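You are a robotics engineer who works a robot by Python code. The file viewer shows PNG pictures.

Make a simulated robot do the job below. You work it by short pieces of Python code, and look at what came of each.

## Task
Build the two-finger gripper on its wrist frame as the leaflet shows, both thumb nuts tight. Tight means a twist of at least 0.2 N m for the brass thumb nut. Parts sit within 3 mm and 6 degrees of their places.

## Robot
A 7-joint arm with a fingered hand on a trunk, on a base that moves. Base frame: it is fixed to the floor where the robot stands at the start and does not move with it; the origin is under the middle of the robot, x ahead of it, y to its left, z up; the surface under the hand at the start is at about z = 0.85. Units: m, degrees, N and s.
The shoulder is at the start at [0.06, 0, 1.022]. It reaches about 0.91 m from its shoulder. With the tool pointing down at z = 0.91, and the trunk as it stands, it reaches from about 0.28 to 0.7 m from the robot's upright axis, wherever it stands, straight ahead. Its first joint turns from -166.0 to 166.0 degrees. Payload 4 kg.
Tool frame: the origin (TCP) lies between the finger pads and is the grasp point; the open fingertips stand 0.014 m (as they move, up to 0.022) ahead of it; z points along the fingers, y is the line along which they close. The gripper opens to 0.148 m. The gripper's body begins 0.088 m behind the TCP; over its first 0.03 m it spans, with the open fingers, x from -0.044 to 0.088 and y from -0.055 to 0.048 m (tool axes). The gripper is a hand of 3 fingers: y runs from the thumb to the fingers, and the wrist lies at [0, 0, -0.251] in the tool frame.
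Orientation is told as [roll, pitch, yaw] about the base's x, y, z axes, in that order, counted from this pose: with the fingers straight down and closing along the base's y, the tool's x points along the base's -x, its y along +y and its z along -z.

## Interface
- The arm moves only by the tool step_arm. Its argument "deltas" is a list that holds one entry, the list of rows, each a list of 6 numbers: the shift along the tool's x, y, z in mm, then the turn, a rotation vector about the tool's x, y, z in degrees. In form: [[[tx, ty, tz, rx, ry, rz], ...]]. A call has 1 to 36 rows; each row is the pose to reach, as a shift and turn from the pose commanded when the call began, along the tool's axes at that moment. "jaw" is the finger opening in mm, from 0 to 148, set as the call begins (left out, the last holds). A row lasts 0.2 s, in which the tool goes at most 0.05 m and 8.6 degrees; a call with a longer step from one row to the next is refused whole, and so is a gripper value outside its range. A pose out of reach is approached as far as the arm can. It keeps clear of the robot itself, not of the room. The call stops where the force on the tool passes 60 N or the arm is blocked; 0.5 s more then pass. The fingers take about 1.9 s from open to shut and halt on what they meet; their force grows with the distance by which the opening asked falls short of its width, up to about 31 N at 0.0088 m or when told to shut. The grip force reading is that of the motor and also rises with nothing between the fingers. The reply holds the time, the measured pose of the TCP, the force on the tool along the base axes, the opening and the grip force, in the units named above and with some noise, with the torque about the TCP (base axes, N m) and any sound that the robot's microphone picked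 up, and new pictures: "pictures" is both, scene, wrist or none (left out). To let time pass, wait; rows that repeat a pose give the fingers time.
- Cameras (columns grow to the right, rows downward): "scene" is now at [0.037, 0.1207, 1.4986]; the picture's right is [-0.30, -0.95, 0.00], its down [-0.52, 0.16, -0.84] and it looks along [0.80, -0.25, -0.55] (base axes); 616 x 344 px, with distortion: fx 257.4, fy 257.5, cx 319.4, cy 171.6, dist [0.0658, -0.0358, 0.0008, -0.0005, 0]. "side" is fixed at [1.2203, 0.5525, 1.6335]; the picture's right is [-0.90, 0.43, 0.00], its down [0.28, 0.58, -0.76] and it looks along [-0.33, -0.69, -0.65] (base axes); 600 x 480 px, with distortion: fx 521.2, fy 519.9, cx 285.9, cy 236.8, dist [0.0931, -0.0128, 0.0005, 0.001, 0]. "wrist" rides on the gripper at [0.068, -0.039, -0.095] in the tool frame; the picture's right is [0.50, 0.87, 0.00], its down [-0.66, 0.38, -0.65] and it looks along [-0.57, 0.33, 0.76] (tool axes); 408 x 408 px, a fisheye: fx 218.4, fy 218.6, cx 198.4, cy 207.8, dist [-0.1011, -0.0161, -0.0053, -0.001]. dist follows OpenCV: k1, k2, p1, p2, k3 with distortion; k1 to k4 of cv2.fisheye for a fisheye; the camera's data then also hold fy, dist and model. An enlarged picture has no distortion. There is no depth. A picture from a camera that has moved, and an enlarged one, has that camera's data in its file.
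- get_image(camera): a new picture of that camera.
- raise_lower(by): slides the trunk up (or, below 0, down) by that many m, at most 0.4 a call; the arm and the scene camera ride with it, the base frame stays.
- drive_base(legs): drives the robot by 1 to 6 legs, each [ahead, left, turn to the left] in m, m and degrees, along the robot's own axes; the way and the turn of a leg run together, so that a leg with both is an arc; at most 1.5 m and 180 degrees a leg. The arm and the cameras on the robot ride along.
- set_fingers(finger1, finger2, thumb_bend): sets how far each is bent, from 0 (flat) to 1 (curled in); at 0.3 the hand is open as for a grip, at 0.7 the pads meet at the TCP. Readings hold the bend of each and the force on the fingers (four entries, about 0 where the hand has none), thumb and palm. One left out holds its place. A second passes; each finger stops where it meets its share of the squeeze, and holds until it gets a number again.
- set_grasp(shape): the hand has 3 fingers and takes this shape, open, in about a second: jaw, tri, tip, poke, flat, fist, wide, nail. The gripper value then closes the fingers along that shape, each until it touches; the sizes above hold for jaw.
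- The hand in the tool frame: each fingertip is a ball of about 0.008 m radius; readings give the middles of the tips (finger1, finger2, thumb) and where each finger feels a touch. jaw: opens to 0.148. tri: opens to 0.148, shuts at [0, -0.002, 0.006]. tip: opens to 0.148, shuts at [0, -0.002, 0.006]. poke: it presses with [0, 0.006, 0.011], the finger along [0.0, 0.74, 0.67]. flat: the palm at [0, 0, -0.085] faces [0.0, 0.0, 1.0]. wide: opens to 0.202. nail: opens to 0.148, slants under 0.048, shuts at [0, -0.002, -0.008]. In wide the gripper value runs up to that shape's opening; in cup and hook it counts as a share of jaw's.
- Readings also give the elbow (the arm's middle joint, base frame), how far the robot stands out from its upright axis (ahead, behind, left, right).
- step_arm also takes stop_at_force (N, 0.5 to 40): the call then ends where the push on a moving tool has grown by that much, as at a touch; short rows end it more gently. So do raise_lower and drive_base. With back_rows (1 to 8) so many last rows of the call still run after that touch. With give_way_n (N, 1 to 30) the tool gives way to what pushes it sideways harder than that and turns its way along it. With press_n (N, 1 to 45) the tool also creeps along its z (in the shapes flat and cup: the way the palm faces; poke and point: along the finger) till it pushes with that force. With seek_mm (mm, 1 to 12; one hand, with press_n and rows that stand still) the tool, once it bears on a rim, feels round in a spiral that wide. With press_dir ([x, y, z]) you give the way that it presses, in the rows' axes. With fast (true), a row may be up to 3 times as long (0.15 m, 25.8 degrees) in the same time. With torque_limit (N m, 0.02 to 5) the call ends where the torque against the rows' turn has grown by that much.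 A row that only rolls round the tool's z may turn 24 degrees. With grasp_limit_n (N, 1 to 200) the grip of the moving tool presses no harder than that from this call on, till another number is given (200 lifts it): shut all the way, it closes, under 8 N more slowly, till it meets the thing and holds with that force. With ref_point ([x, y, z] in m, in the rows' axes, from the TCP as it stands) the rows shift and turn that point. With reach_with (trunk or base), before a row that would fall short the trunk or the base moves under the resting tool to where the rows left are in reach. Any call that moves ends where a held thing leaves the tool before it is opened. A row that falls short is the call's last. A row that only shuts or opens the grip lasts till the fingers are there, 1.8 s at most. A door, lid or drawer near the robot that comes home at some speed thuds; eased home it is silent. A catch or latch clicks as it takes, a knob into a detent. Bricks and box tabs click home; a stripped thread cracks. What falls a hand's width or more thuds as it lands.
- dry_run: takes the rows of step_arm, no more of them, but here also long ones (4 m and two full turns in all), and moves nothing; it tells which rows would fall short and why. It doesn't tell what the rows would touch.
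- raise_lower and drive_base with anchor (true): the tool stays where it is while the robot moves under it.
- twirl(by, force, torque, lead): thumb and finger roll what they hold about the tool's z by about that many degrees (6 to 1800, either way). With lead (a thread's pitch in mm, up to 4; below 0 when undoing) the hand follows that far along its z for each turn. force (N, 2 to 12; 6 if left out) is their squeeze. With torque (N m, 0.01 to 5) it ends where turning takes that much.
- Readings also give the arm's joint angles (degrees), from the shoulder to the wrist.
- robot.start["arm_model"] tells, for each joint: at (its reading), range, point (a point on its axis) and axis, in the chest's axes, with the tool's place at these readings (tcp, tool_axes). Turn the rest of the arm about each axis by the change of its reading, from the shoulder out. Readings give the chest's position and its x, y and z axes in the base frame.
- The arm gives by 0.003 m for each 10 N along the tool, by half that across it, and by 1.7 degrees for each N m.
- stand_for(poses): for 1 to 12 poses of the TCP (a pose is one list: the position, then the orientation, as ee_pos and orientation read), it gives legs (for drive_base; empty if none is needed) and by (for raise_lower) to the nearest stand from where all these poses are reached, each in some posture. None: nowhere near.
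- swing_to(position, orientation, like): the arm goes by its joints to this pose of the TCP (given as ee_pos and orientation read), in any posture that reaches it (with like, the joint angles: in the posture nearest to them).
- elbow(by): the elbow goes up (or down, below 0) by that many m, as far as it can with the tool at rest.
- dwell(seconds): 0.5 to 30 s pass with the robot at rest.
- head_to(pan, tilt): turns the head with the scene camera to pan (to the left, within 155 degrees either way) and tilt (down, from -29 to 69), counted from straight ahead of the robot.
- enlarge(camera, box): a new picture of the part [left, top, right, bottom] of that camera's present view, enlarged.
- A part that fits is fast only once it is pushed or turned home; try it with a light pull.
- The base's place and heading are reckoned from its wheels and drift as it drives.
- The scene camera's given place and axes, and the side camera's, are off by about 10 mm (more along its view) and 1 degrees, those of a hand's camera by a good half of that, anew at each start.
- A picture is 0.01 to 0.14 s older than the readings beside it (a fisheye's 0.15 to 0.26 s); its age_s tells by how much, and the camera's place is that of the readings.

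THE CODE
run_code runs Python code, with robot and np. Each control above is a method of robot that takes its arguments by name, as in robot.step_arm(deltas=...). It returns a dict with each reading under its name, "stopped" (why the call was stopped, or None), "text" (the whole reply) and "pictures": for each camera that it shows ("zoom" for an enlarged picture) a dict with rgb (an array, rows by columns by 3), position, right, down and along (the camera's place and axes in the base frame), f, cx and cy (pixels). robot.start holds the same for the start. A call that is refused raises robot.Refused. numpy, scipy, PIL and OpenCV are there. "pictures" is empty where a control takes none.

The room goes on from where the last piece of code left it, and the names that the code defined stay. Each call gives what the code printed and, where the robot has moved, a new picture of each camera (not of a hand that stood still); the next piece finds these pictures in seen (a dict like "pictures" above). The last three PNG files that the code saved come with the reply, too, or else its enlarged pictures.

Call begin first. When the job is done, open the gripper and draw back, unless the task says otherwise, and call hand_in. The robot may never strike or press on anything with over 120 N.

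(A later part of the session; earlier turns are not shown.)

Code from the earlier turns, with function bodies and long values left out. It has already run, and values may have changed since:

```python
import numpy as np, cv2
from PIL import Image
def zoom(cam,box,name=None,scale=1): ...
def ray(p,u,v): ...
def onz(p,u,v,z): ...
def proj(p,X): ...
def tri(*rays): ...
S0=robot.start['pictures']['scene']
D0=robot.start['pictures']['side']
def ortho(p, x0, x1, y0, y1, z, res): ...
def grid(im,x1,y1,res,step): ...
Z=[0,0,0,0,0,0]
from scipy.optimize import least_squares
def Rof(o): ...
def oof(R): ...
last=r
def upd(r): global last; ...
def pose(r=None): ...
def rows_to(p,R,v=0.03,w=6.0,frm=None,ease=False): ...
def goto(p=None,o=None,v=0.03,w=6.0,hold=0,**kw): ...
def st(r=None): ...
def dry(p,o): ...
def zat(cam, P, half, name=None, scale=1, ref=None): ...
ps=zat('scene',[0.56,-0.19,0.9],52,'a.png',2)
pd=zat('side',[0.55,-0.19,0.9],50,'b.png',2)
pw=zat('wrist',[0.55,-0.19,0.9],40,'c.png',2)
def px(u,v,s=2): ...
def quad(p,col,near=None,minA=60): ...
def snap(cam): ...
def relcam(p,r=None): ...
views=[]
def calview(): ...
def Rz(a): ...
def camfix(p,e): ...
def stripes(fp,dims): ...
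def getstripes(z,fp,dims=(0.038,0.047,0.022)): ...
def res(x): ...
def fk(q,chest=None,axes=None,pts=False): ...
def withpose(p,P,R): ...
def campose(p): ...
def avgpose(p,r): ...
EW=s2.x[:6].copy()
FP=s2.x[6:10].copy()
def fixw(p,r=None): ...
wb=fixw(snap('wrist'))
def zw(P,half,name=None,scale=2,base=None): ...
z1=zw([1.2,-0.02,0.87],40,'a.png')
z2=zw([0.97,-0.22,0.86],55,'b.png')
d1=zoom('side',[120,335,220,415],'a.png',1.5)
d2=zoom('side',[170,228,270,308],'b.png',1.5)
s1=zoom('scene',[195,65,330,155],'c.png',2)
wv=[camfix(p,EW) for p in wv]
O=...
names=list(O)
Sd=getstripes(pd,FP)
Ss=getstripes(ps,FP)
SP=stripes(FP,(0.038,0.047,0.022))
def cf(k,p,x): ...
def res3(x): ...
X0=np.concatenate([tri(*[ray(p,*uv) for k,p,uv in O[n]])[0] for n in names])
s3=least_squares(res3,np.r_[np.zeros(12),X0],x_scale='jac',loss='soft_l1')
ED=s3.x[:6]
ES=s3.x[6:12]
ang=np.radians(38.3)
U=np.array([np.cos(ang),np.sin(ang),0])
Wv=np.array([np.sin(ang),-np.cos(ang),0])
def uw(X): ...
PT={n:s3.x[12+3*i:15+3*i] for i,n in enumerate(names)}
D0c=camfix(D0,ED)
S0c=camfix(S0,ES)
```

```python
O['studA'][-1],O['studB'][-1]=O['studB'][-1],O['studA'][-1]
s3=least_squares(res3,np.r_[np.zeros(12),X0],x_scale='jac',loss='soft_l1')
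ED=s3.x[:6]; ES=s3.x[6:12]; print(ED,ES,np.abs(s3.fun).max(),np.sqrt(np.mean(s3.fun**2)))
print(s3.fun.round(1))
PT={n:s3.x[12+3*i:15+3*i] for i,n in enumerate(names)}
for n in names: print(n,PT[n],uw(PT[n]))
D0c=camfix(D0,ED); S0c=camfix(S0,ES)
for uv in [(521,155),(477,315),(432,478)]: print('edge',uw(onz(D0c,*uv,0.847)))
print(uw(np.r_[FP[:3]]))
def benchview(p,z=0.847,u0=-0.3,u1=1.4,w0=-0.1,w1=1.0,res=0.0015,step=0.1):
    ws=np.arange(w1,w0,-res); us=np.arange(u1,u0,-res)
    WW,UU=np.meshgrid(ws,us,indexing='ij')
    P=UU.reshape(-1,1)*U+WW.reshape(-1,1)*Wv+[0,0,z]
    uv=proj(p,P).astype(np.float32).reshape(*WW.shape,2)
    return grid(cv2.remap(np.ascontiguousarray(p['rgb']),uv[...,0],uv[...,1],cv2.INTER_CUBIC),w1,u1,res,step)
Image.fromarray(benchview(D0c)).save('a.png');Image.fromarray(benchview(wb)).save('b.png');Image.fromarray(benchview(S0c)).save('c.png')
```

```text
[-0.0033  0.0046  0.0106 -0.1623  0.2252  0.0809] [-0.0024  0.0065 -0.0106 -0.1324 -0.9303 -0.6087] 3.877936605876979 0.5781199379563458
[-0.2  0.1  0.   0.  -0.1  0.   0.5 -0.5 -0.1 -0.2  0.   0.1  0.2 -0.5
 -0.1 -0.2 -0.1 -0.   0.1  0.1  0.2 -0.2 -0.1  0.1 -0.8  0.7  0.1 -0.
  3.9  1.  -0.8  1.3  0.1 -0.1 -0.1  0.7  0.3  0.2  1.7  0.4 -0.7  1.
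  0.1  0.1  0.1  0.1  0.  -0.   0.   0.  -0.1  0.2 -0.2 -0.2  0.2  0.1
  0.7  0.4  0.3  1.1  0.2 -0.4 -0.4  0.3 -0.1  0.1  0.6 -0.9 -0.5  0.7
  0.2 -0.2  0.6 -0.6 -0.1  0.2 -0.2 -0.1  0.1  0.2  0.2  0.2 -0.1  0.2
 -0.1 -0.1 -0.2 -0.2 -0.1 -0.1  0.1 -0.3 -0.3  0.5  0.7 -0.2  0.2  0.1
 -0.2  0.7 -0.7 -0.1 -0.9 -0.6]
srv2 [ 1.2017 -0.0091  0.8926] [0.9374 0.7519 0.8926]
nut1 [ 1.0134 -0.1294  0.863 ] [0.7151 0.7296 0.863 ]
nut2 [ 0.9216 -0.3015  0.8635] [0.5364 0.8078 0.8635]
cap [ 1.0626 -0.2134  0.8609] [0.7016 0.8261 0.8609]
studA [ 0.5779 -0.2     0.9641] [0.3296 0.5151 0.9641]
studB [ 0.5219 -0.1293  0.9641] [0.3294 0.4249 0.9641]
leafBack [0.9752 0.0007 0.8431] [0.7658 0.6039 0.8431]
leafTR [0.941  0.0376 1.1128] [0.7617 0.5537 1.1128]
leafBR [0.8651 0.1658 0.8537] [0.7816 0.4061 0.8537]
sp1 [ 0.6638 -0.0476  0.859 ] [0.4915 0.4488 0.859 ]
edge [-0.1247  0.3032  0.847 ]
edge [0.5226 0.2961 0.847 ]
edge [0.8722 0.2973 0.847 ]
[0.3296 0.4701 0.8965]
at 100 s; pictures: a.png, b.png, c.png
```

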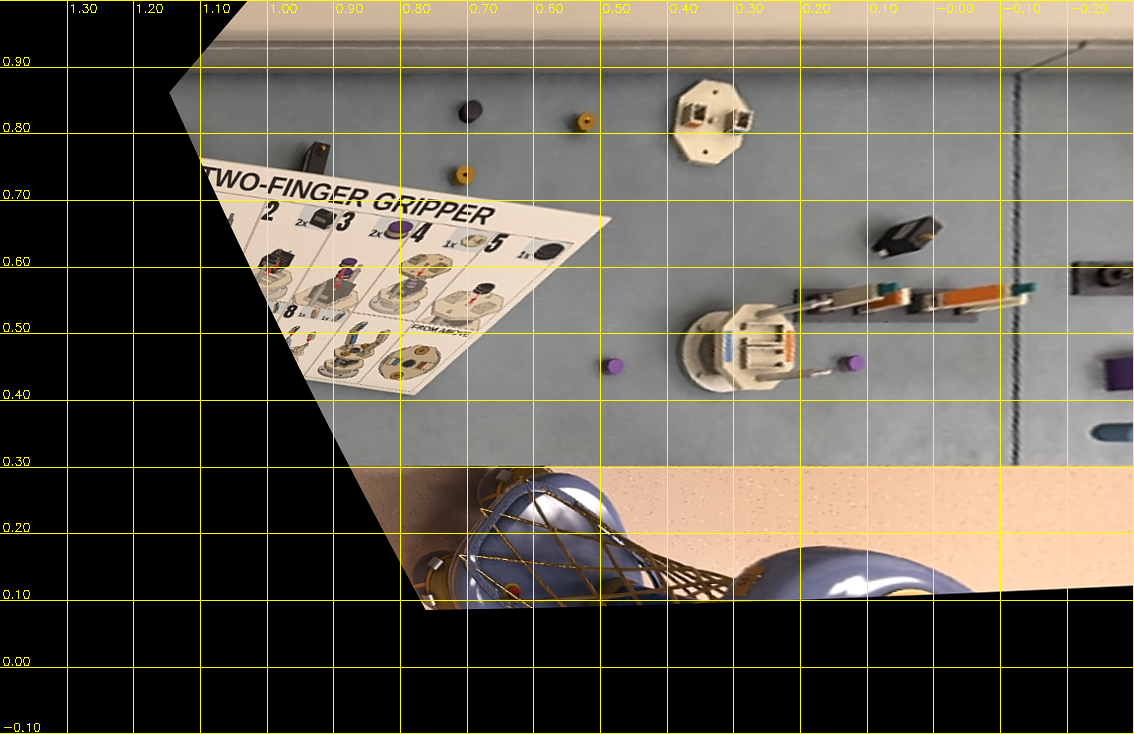

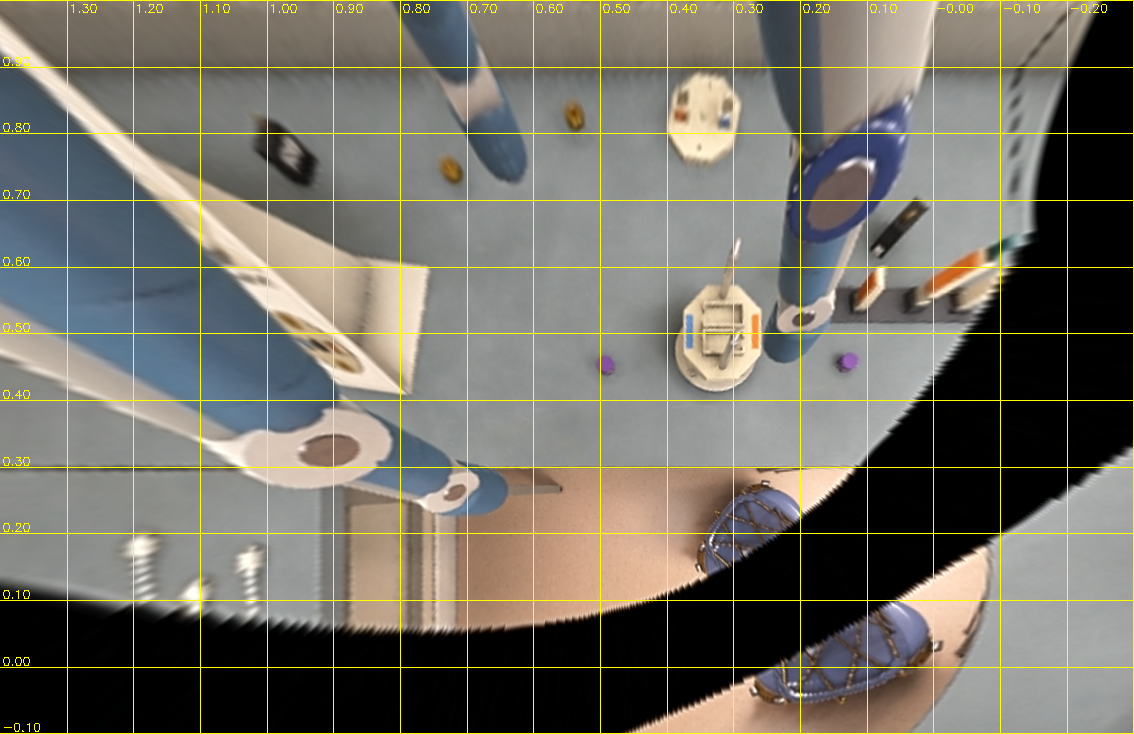

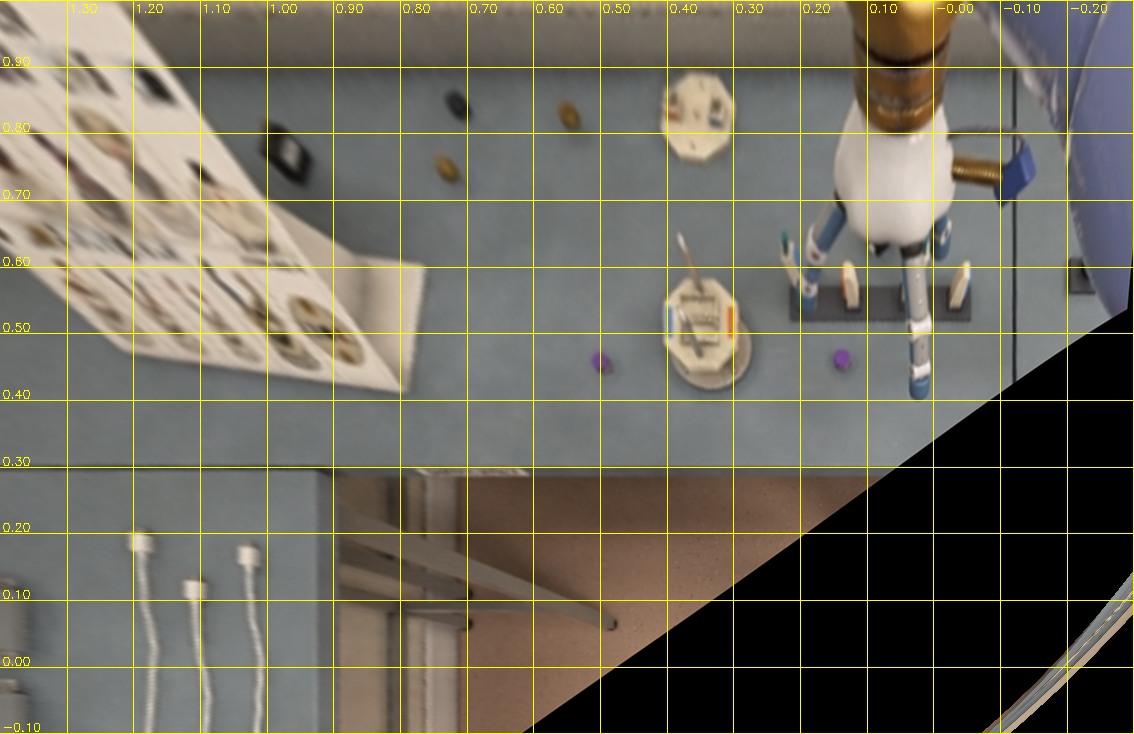

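```python
upd(robot.step_arm(deltas=[[Z]*2],jaw=70))
r=upd(robot.raise_lower(by=0.125)); st(); print(r['trunk travel left (down, up)'],r['chest position'])
r=upd(robot.drive_base(legs=[[0.3*U[0],0.3*U[1],0],[0,0,38.5],[0.2,-0.05,0]])); st(); print(r['robot x, y, heading'],r['stands out'],r['chest position'])
print(uw(np.array(r['chest position'])))
r=upd(robot.head_to(pan=-35,tilt=65))
```

```text
t 104.7 pos [0.2987, -0.2508, 1.2439] ori [0.1, 0.1, -9.9] F [0.2, 0.5, 0.5] M [-0.02, 0.01, 0.0] w 0.0695 gf 0.1 q [2.1, -3.7, -41.8, 97.3, -2.4, 85.6, -123.7]
[-0.582, 0.008] [0.0007, -0.0001, 1.1471]
t 110.5 pos [0.8083, 0.2516, 1.2451] ori [0.1, 0.1, 27.9] F [0.3, 0.9, 0.1] M [-0.03, 0.0, 0.01] w 0.0695 gf 0.1 q [2.1, -3.7, -41.8, 97.2, -2.4, 85.6, -123.6]
[0.4176, 0.2672, 37.9] [0.374, 0.315, 0.319, 0.327] [0.4193, 0.2652, 1.1462]
[0.4934 0.0518 1.1462]
at 112 s; pictures: scene, wrist, side
```

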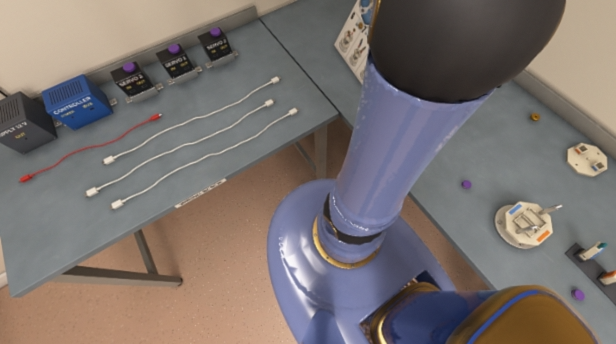

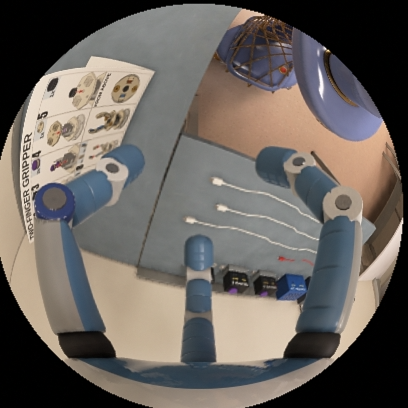

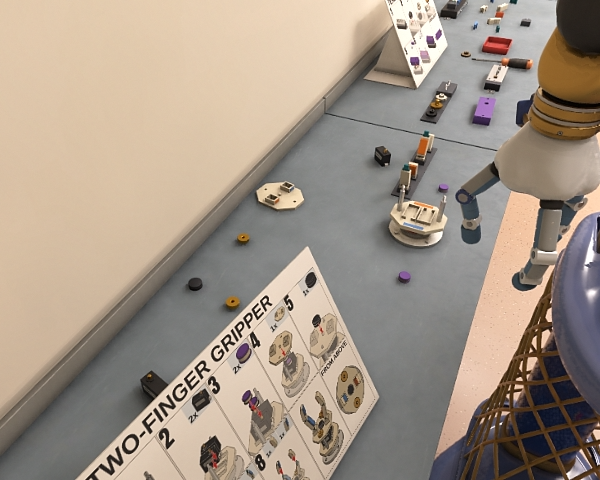

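```python
def B(u,w,z): return u*U+w*Wv+np.array([0,0,z])
upd(robot.step_arm(deltas=[[Z]*2],jaw=148))
goto(B(0.97,0.27,1.20),[0,0,-75]); upd(robot.dwell(seconds=0.5)); st()
wc=fixw(snap('wrist'))
TL=B(1.186,0.619,1.113); TR=PT['leafTR']; BR=PT['leafBR']
def leafpt(a,b): return TL+(TR-TL)*a+(BR-TR)*b
def rectify(p,a0,a1,b0,b1,W=1400):
    H=int(W*(b1-b0)*0.3/((a1-a0)*0.43))
    A,Bb=np.meshgrid(np.linspace(a0,a1,W),np.linspace(b0,b1,H))
    P=TL+A.reshape(-1,1)*(TR-TL)+Bb.reshape(-1,1)*(BR-TR)
    uv=proj(p,P).astype(np.float32).reshape(H,W,2)
    return cv2.remap(np.ascontiguousarray(p['rgb']),uv[...,0],uv[...,1],cv2.INTER_CUBIC)
Image.fromarray(rectify(wc,-0.05,1.05,-0.05,1.05,1000)).save('a.png')
```

```text
t 118.0 pos [0.9296, 0.3885, 1.1995] ori [0.3, 0.0, -74.9] F [-0.1, -0.1, 0.3] M [0.02, -0.01, 0.01] w 0.1479 gf 0.1 q [-2.7, 23.8, -43.3, 77.5, 16.2, 84.8, -16.7]
at 118 s; pictures: scene, wrist, side, a.png
```

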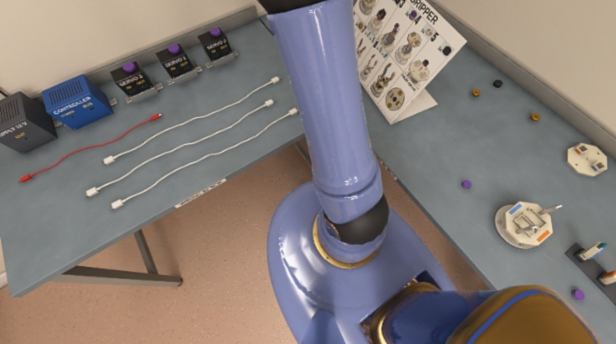

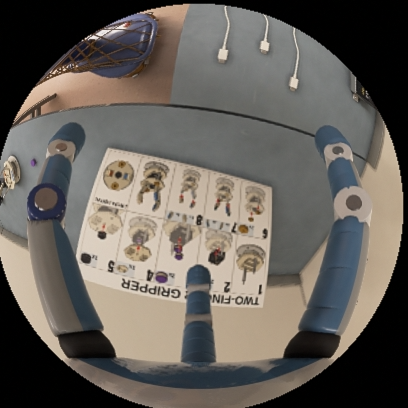

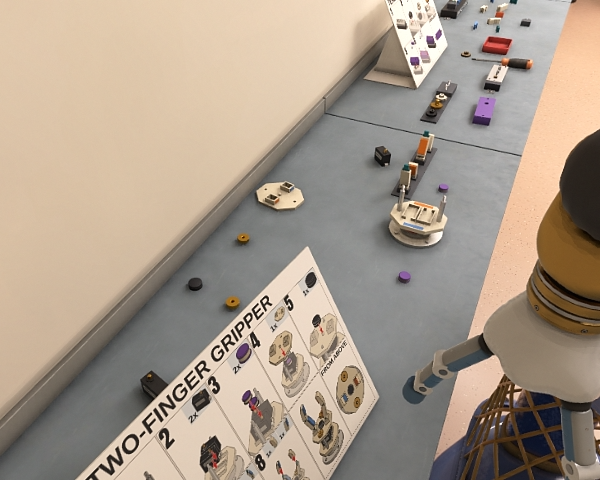

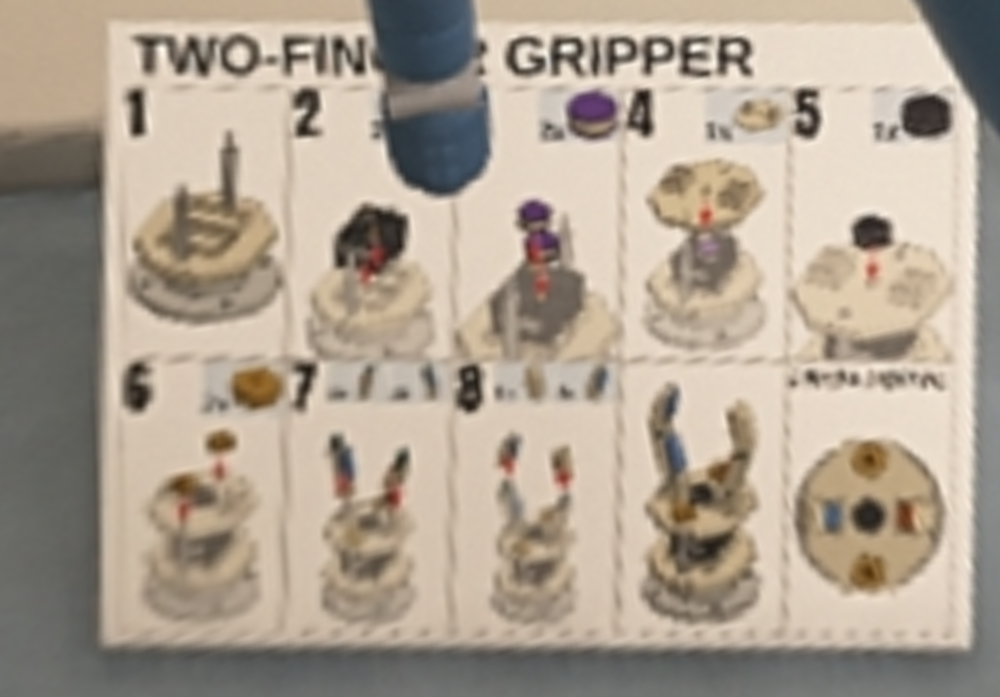

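```python
def panel(i,j):
    a0,a1=0.075+0.183*i-0.02,0.075+0.183*(i+1)+0.0; b0,b1=(0.08,0.53) if j==0 else (0.51,0.96)
    uv=proj(wc,[leafpt(a,b) for a in (a0,a1) for b in (b0,b1)])
    z=fixw(zoom('wrist',[*np.floor(uv.min(0)-2),*np.ceil(uv.max(0)+2)]))
    im=rectify(z,a0,a1,b0,b1,520)
    return cv2.resize(im,(520,800))
Image.fromarray(np.hstack([panel(i,1) for i in (0,1,2)])).save('a.png')
Image.fromarray(np.hstack([panel(3,1),panel(4,1),panel(4,0)])).save('b.png')
Image.fromarray(np.hstack([panel(i,0) for i in (1,2,3)])).save('c.png')
```

```text
at 118 s; pictures: a.png, b.png, c.png
```

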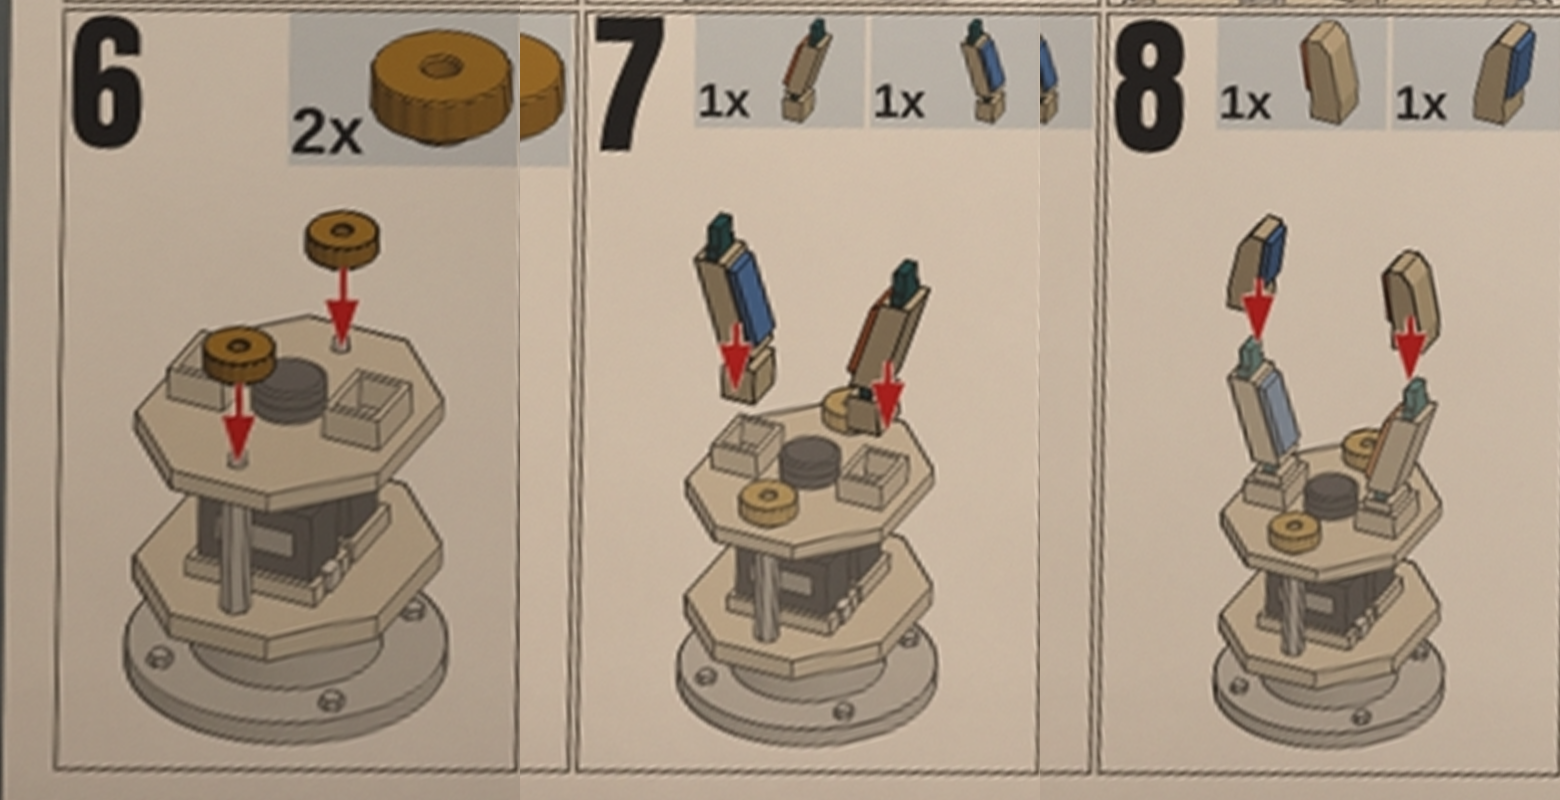

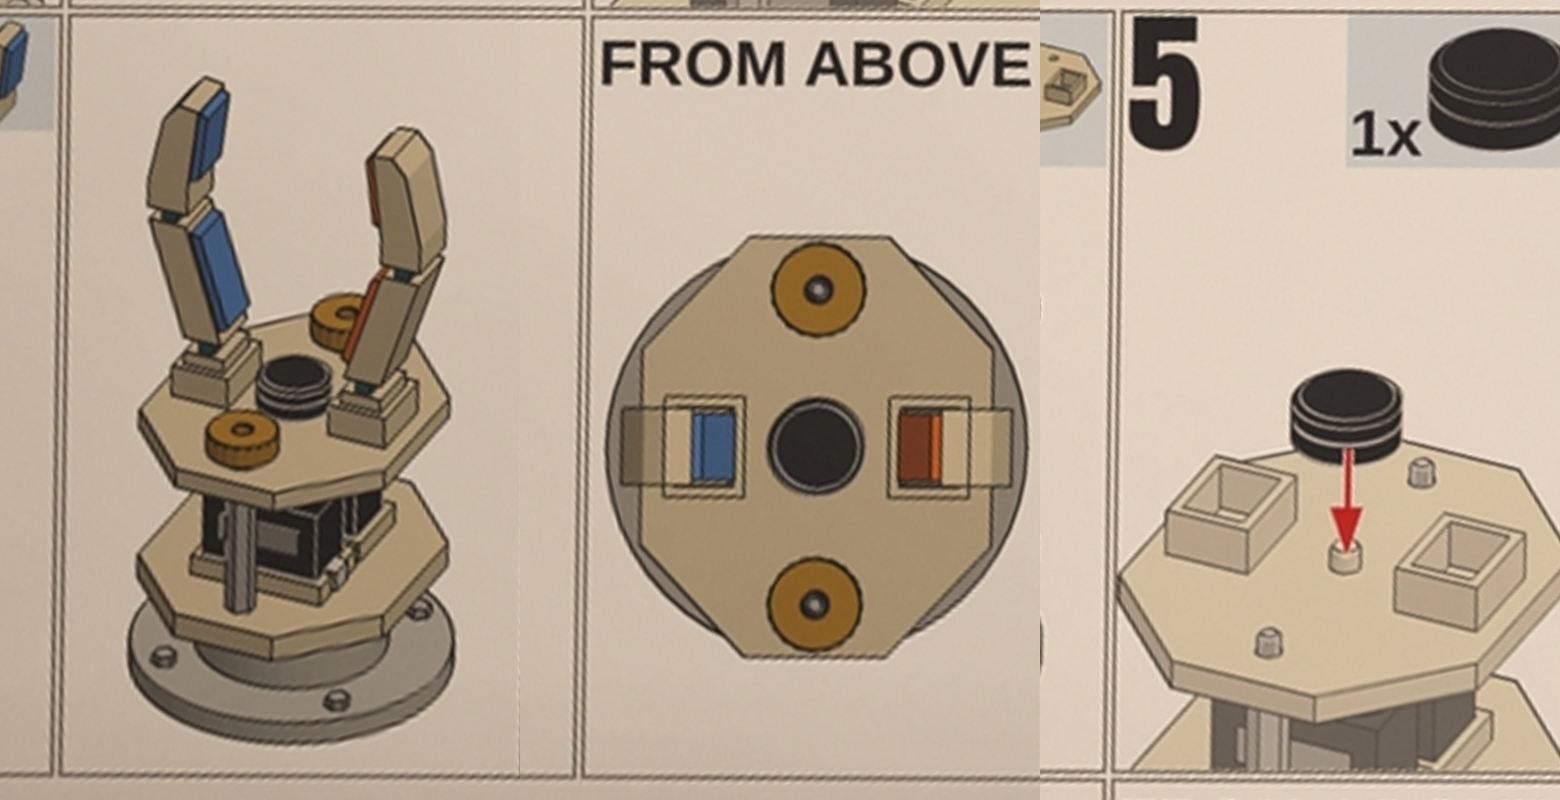

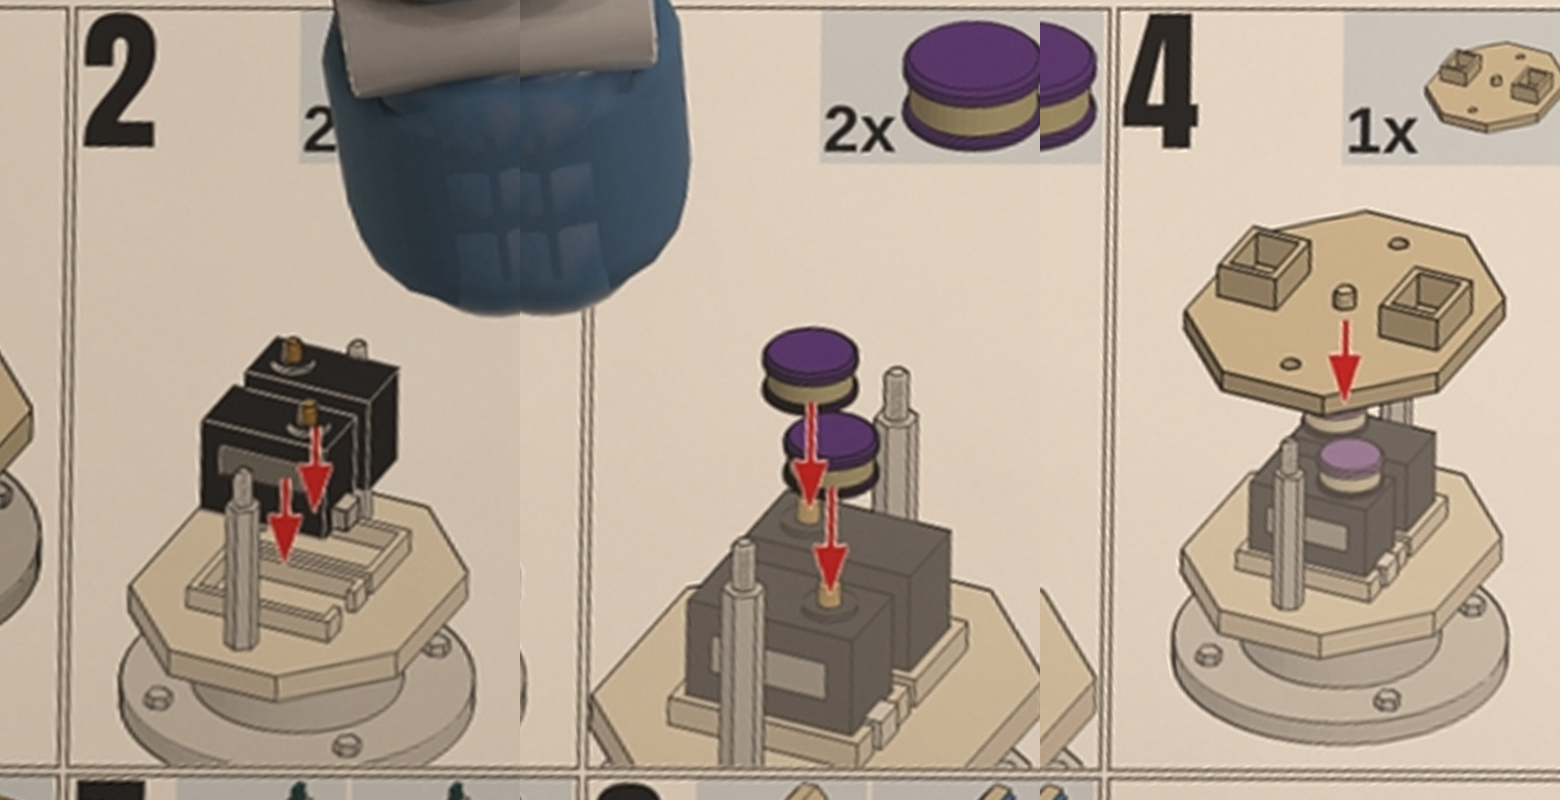

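```python
sc=camfix(snap('scene'),ES)
zs=camfix(zat('scene',FP[:3],52,ref=sc),ES)
def fitframe(ps_,fp,fixz=True):
    ob=[(p,c,q) for p in ps_ for c,q,e in getstripes(p,fp) if e<6]
    def rs(x):
        f=np.array([x[0],x[1],fp[2] if fixz else x[3],x[2]]); S=stripes(f,(0.038,0.047,0.022))
        return np.concatenate([(proj(p,S[c])-q).ravel() for p,c,q in ob])
    s=least_squares(rs,[fp[0],fp[1],fp[3]]+([] if fixz else [fp[2]]),loss='soft_l1',x_scale='jac')
    x=s.x; return np.array([x[0],x[1],fp[2] if fixz else x[3],x[2]]),len(ob),np.sqrt(np.mean(s.fun**2))
f,n,e=fitframe([zs],FP); print(f,n,e,uw(f[:3])-uw(FP[:3]))
goto(B(0.85,0.15,1.15),[0,0,-200],v=0.02); upd(robot.dwell(seconds=0.5)); st()
wd=fixw(snap('wrist'))
Image.fromarray(benchview(wd,0.1,0.2,1.2,-0.4,0.5,0.001)).save('a.png')
Image.fromarray(benchview(wd,0.847,0.2,1.2,-0.4,0.5,0.001)).save('b.png')
```

```text
[ 0.5391 -0.1737  0.8965 37.6442] 2 0.13514527550124697 [-0.0142  0.0003  0.    ]
t 123.0 pos [0.7603, 0.4091, 1.1508] ori [0.1, -0.1, 160.0] F [0.4, -0.3, 0.2] M [0.0, 0.01, 0.02] w 0.1479 gf 0.0 q [-38.6, -10.4, -50.3, 117.7, -8.7, 69.4, 139.8]
at 123 s; pictures: scene, wrist, side, a.png, b.png
```

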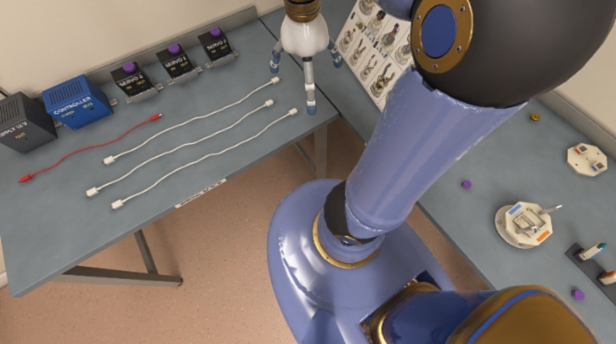

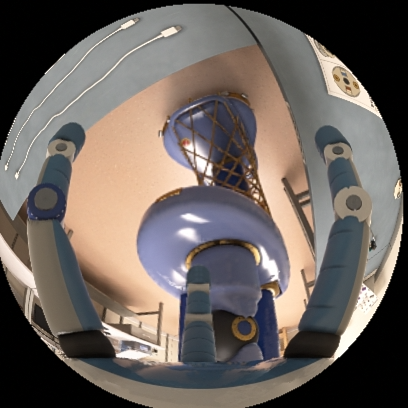

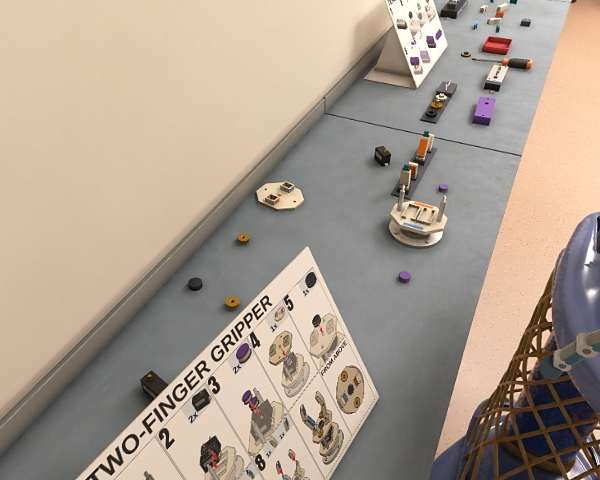

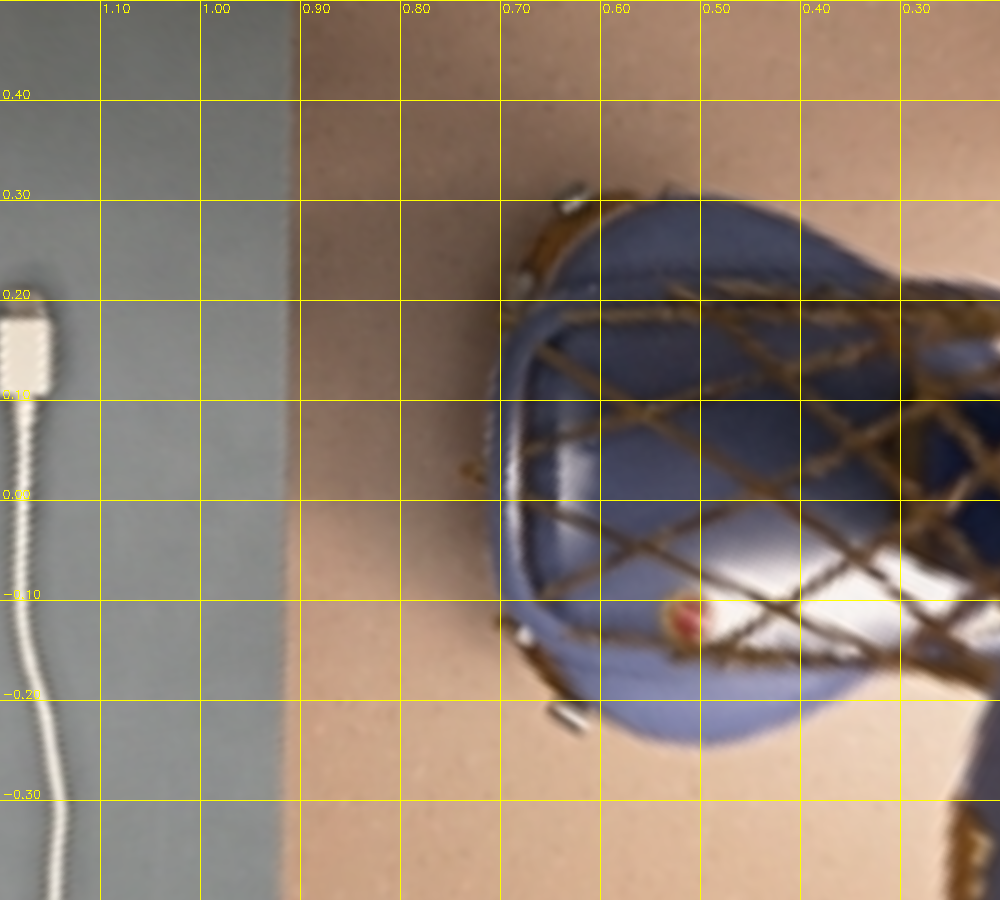

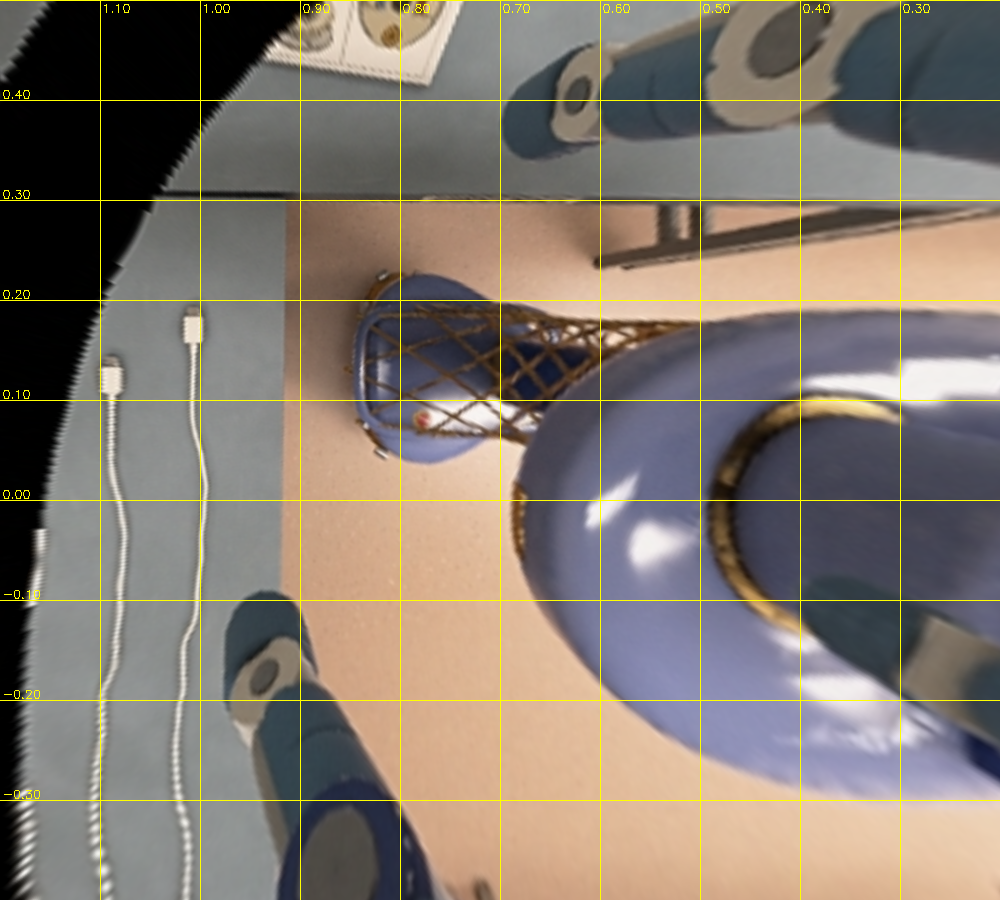

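```python
upd(robot.step_arm(deltas=[[Z]*2],jaw=80))
goto(B(0.85,0.15,1.25),[0,0,-100])
r=upd(robot.drive_base(legs=[[0.14,-0.08,0]])); st(); print(r['robot x, y, heading'],r['stands out'],uw(np.array(r['chest position'])))
r=upd(robot.head_to(pan=-60,tilt=60))
sc=camfix(snap('scene'),ES)
zs=camfix(zat('scene',f[:3],52,ref=sc),ES)
f,n,e=fitframe([zs],f); print(f,n,e,uw(f[:3])-uw(FP[:3]))
Image.fromarray(benchview(sc,0.847,0.0,1.2,-0.1,0.95,0.0012)).save('a.png')
```

```text
t 131.0 pos [0.9168, 0.4348, 1.2499] ori [0.2, 0.0, -100.2] F [0.8, 1.1, 0.0] M [-0.01, 0.0, -0.02] w 0.0797 gf 0.0 q [-64.2, -24.3, -59.2, 102.1, -20.7, 90.7, 55.3]
[0.578, 0.2838, 37.7] [0.436, 0.349, 0.317, 0.303] [0.6318 0.13   1.1467]
[ 0.5371 -0.1743  0.8965 37.6824] 2 0.1283929306510796 [-0.0161 -0.0005  0.    ]
at 132 s; pictures: scene, wrist, side, a.png
```

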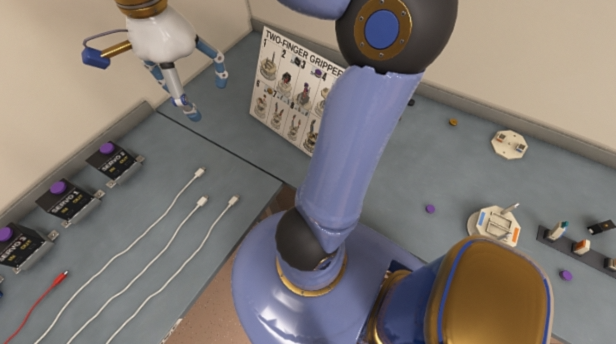

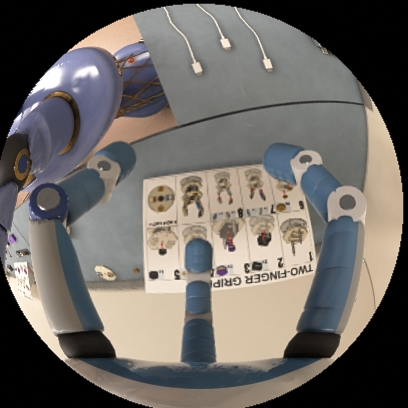

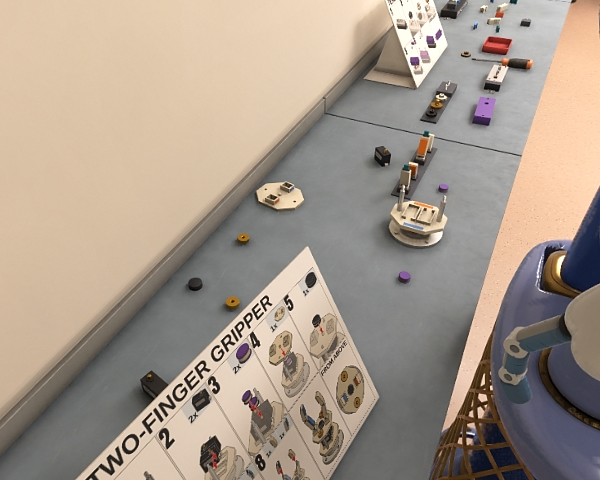

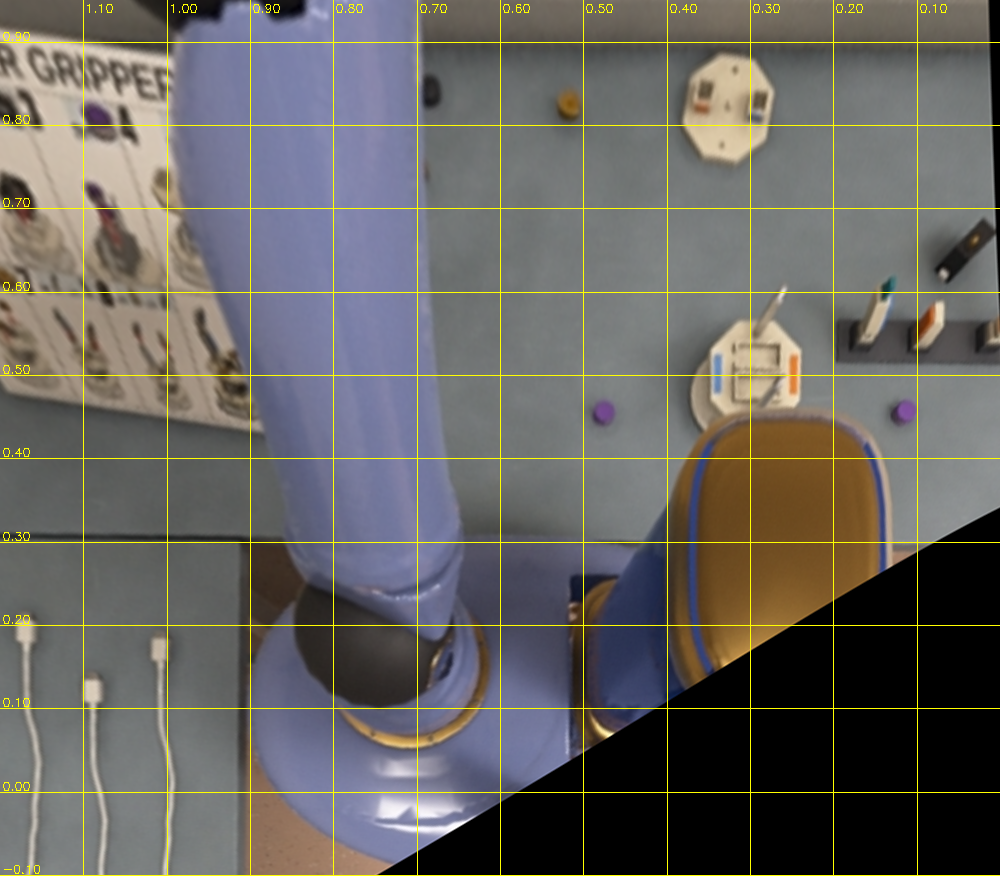

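```python
def shoulder(): return np.array(last['chest position'])+0.06*np.array(last['chest axes'][0])
def segd(a,b,c,d):
    t=np.linspace(0,1,200)[:,None]; P=a+(b-a)*t; Q=c+(d-c)*t
    return np.sqrt(((P[:,None]-Q[None])**2).sum(-1)).min()
LA,LB=B(0.745,0.558,1.113),B(1.168,0.628,1.113)
def clr():
    P,R=pose(); wr=P-0.251*R[:,2]; e=np.array(last['elbow'])
    print('tcp',uw(P),'elbow',uw(e),'wrist',uw(wr),'fore-leaf %.3f upper-leaf %.3f hand-leaf %.3f'%(segd(e,wr,LA,LB),segd(shoulder(),e,LA,LB),segd(wr,P,LA,LB)),'reach %.3f'%np.linalg.norm(wr-shoulder()),last['joint angles'])
goto(B(0.85,0.42,1.25),[0,0,-70]); clr()
goto(B(0.62,0.52,1.22),[0,0,-52]); clr()
goto(B(0.58,0.66,1.05),[0,0,-52]); clr()
```

```text
tcp [0.8495 0.4219 1.248 ] elbow [0.5608 0.3086 1.4036] wrist [0.8488 0.4226 1.499 ] fore-leaf 0.391 upper-leaf 0.394 hand-leaf 0.203 reach 0.483 [-45.6, -43.5, -61.5, 99.2, -38.1, 102.1, 1.1]
tcp [0.6204 0.5199 1.2238] elbow [0.7109 0.2046 1.477 ] wrist [0.6213 0.5199 1.4748] fore-leaf 0.384 upper-leaf 0.427 hand-leaf 0.171 reach 0.512 [53.5, 8.4, -52.3, 91.9, 6.5, 82.9, -106.4]
tcp [0.5811 0.6592 1.0462] elbow [0.721  0.3784 1.3742] wrist [0.5811 0.6601 1.2972] fore-leaf 0.240 upper-leaf 0.315 hand-leaf 0.193 reach 0.560 [76.8, 42.7, -41.2, 77.2, 28.3, 70.5, -119.9]
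at 141 s; pictures: scene, wrist, side
```

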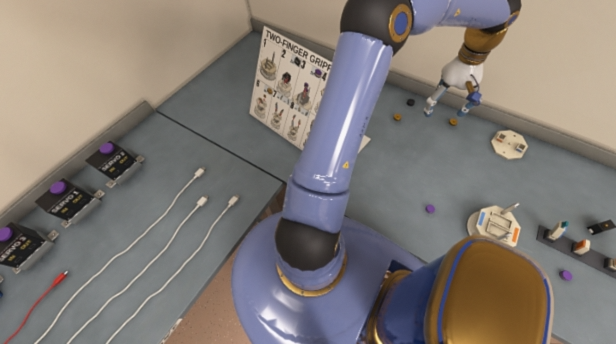

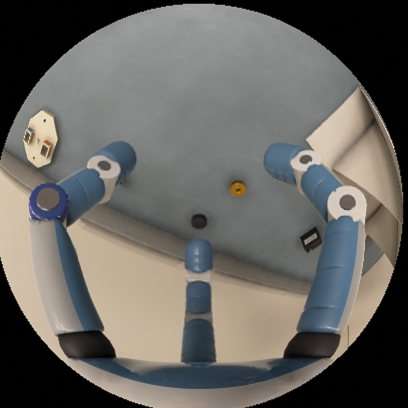

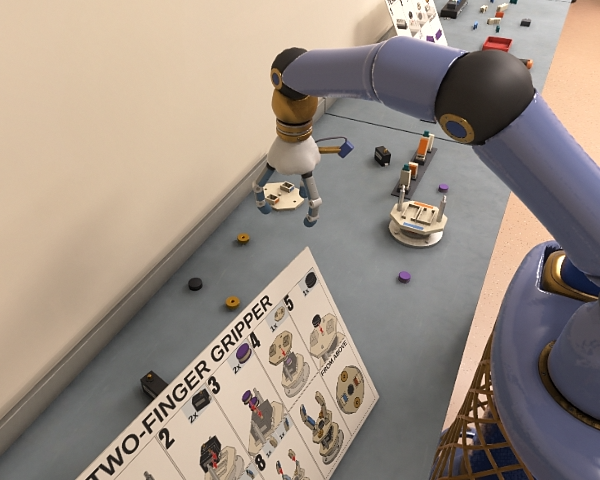

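```python
r=upd(robot.elbow(by=0.1)); print(r['text'][:200]); clr()
goto(B(0.70,0.71,1.02),[0,0,-52]); clr()
upd(robot.dwell(seconds=0.5))
za=zw(B(0.921,0.748,0.87),34,'a.png')
zb=zw(B(0.69,0.78,0.86),70,'b.png')
```

```text
time_s: 141.5
ee_pos: [0.8641, -0.1574, 1.0463]
orientation: [0.1, -0.1, -52.0]
ft_force: [0.1, -1.0, -0.2]
moment: [0.01, 0.01, -0.02]
grip_width: 0.0797
grip_force: 0.1
shape: jaw
bend: [0.49, 0.48,
tcp [0.5806 0.6591 1.0463] elbow [0.6877 0.3685 1.3904] wrist [0.5801 0.6586 1.2973] fore-leaf 0.251 upper-leaf 0.334 hand-leaf 0.193 reach 0.559 [87.4, 38.2, -22.4, 77.5, 14.8, 67.1, -111.3]
tcp [0.7005 0.7113 1.0214] elbow [0.7358 0.3965 1.3487] wrist [0.7014 0.7126 1.2724] fore-leaf 0.194 upper-leaf 0.286 hand-leaf 0.160 reach 0.594 [78.0, 47.1, -20.1, 65.7, 15.4, 69.9, -97.4]
at 143 s; pictures: scene, wrist, side, a.png, b.png
```

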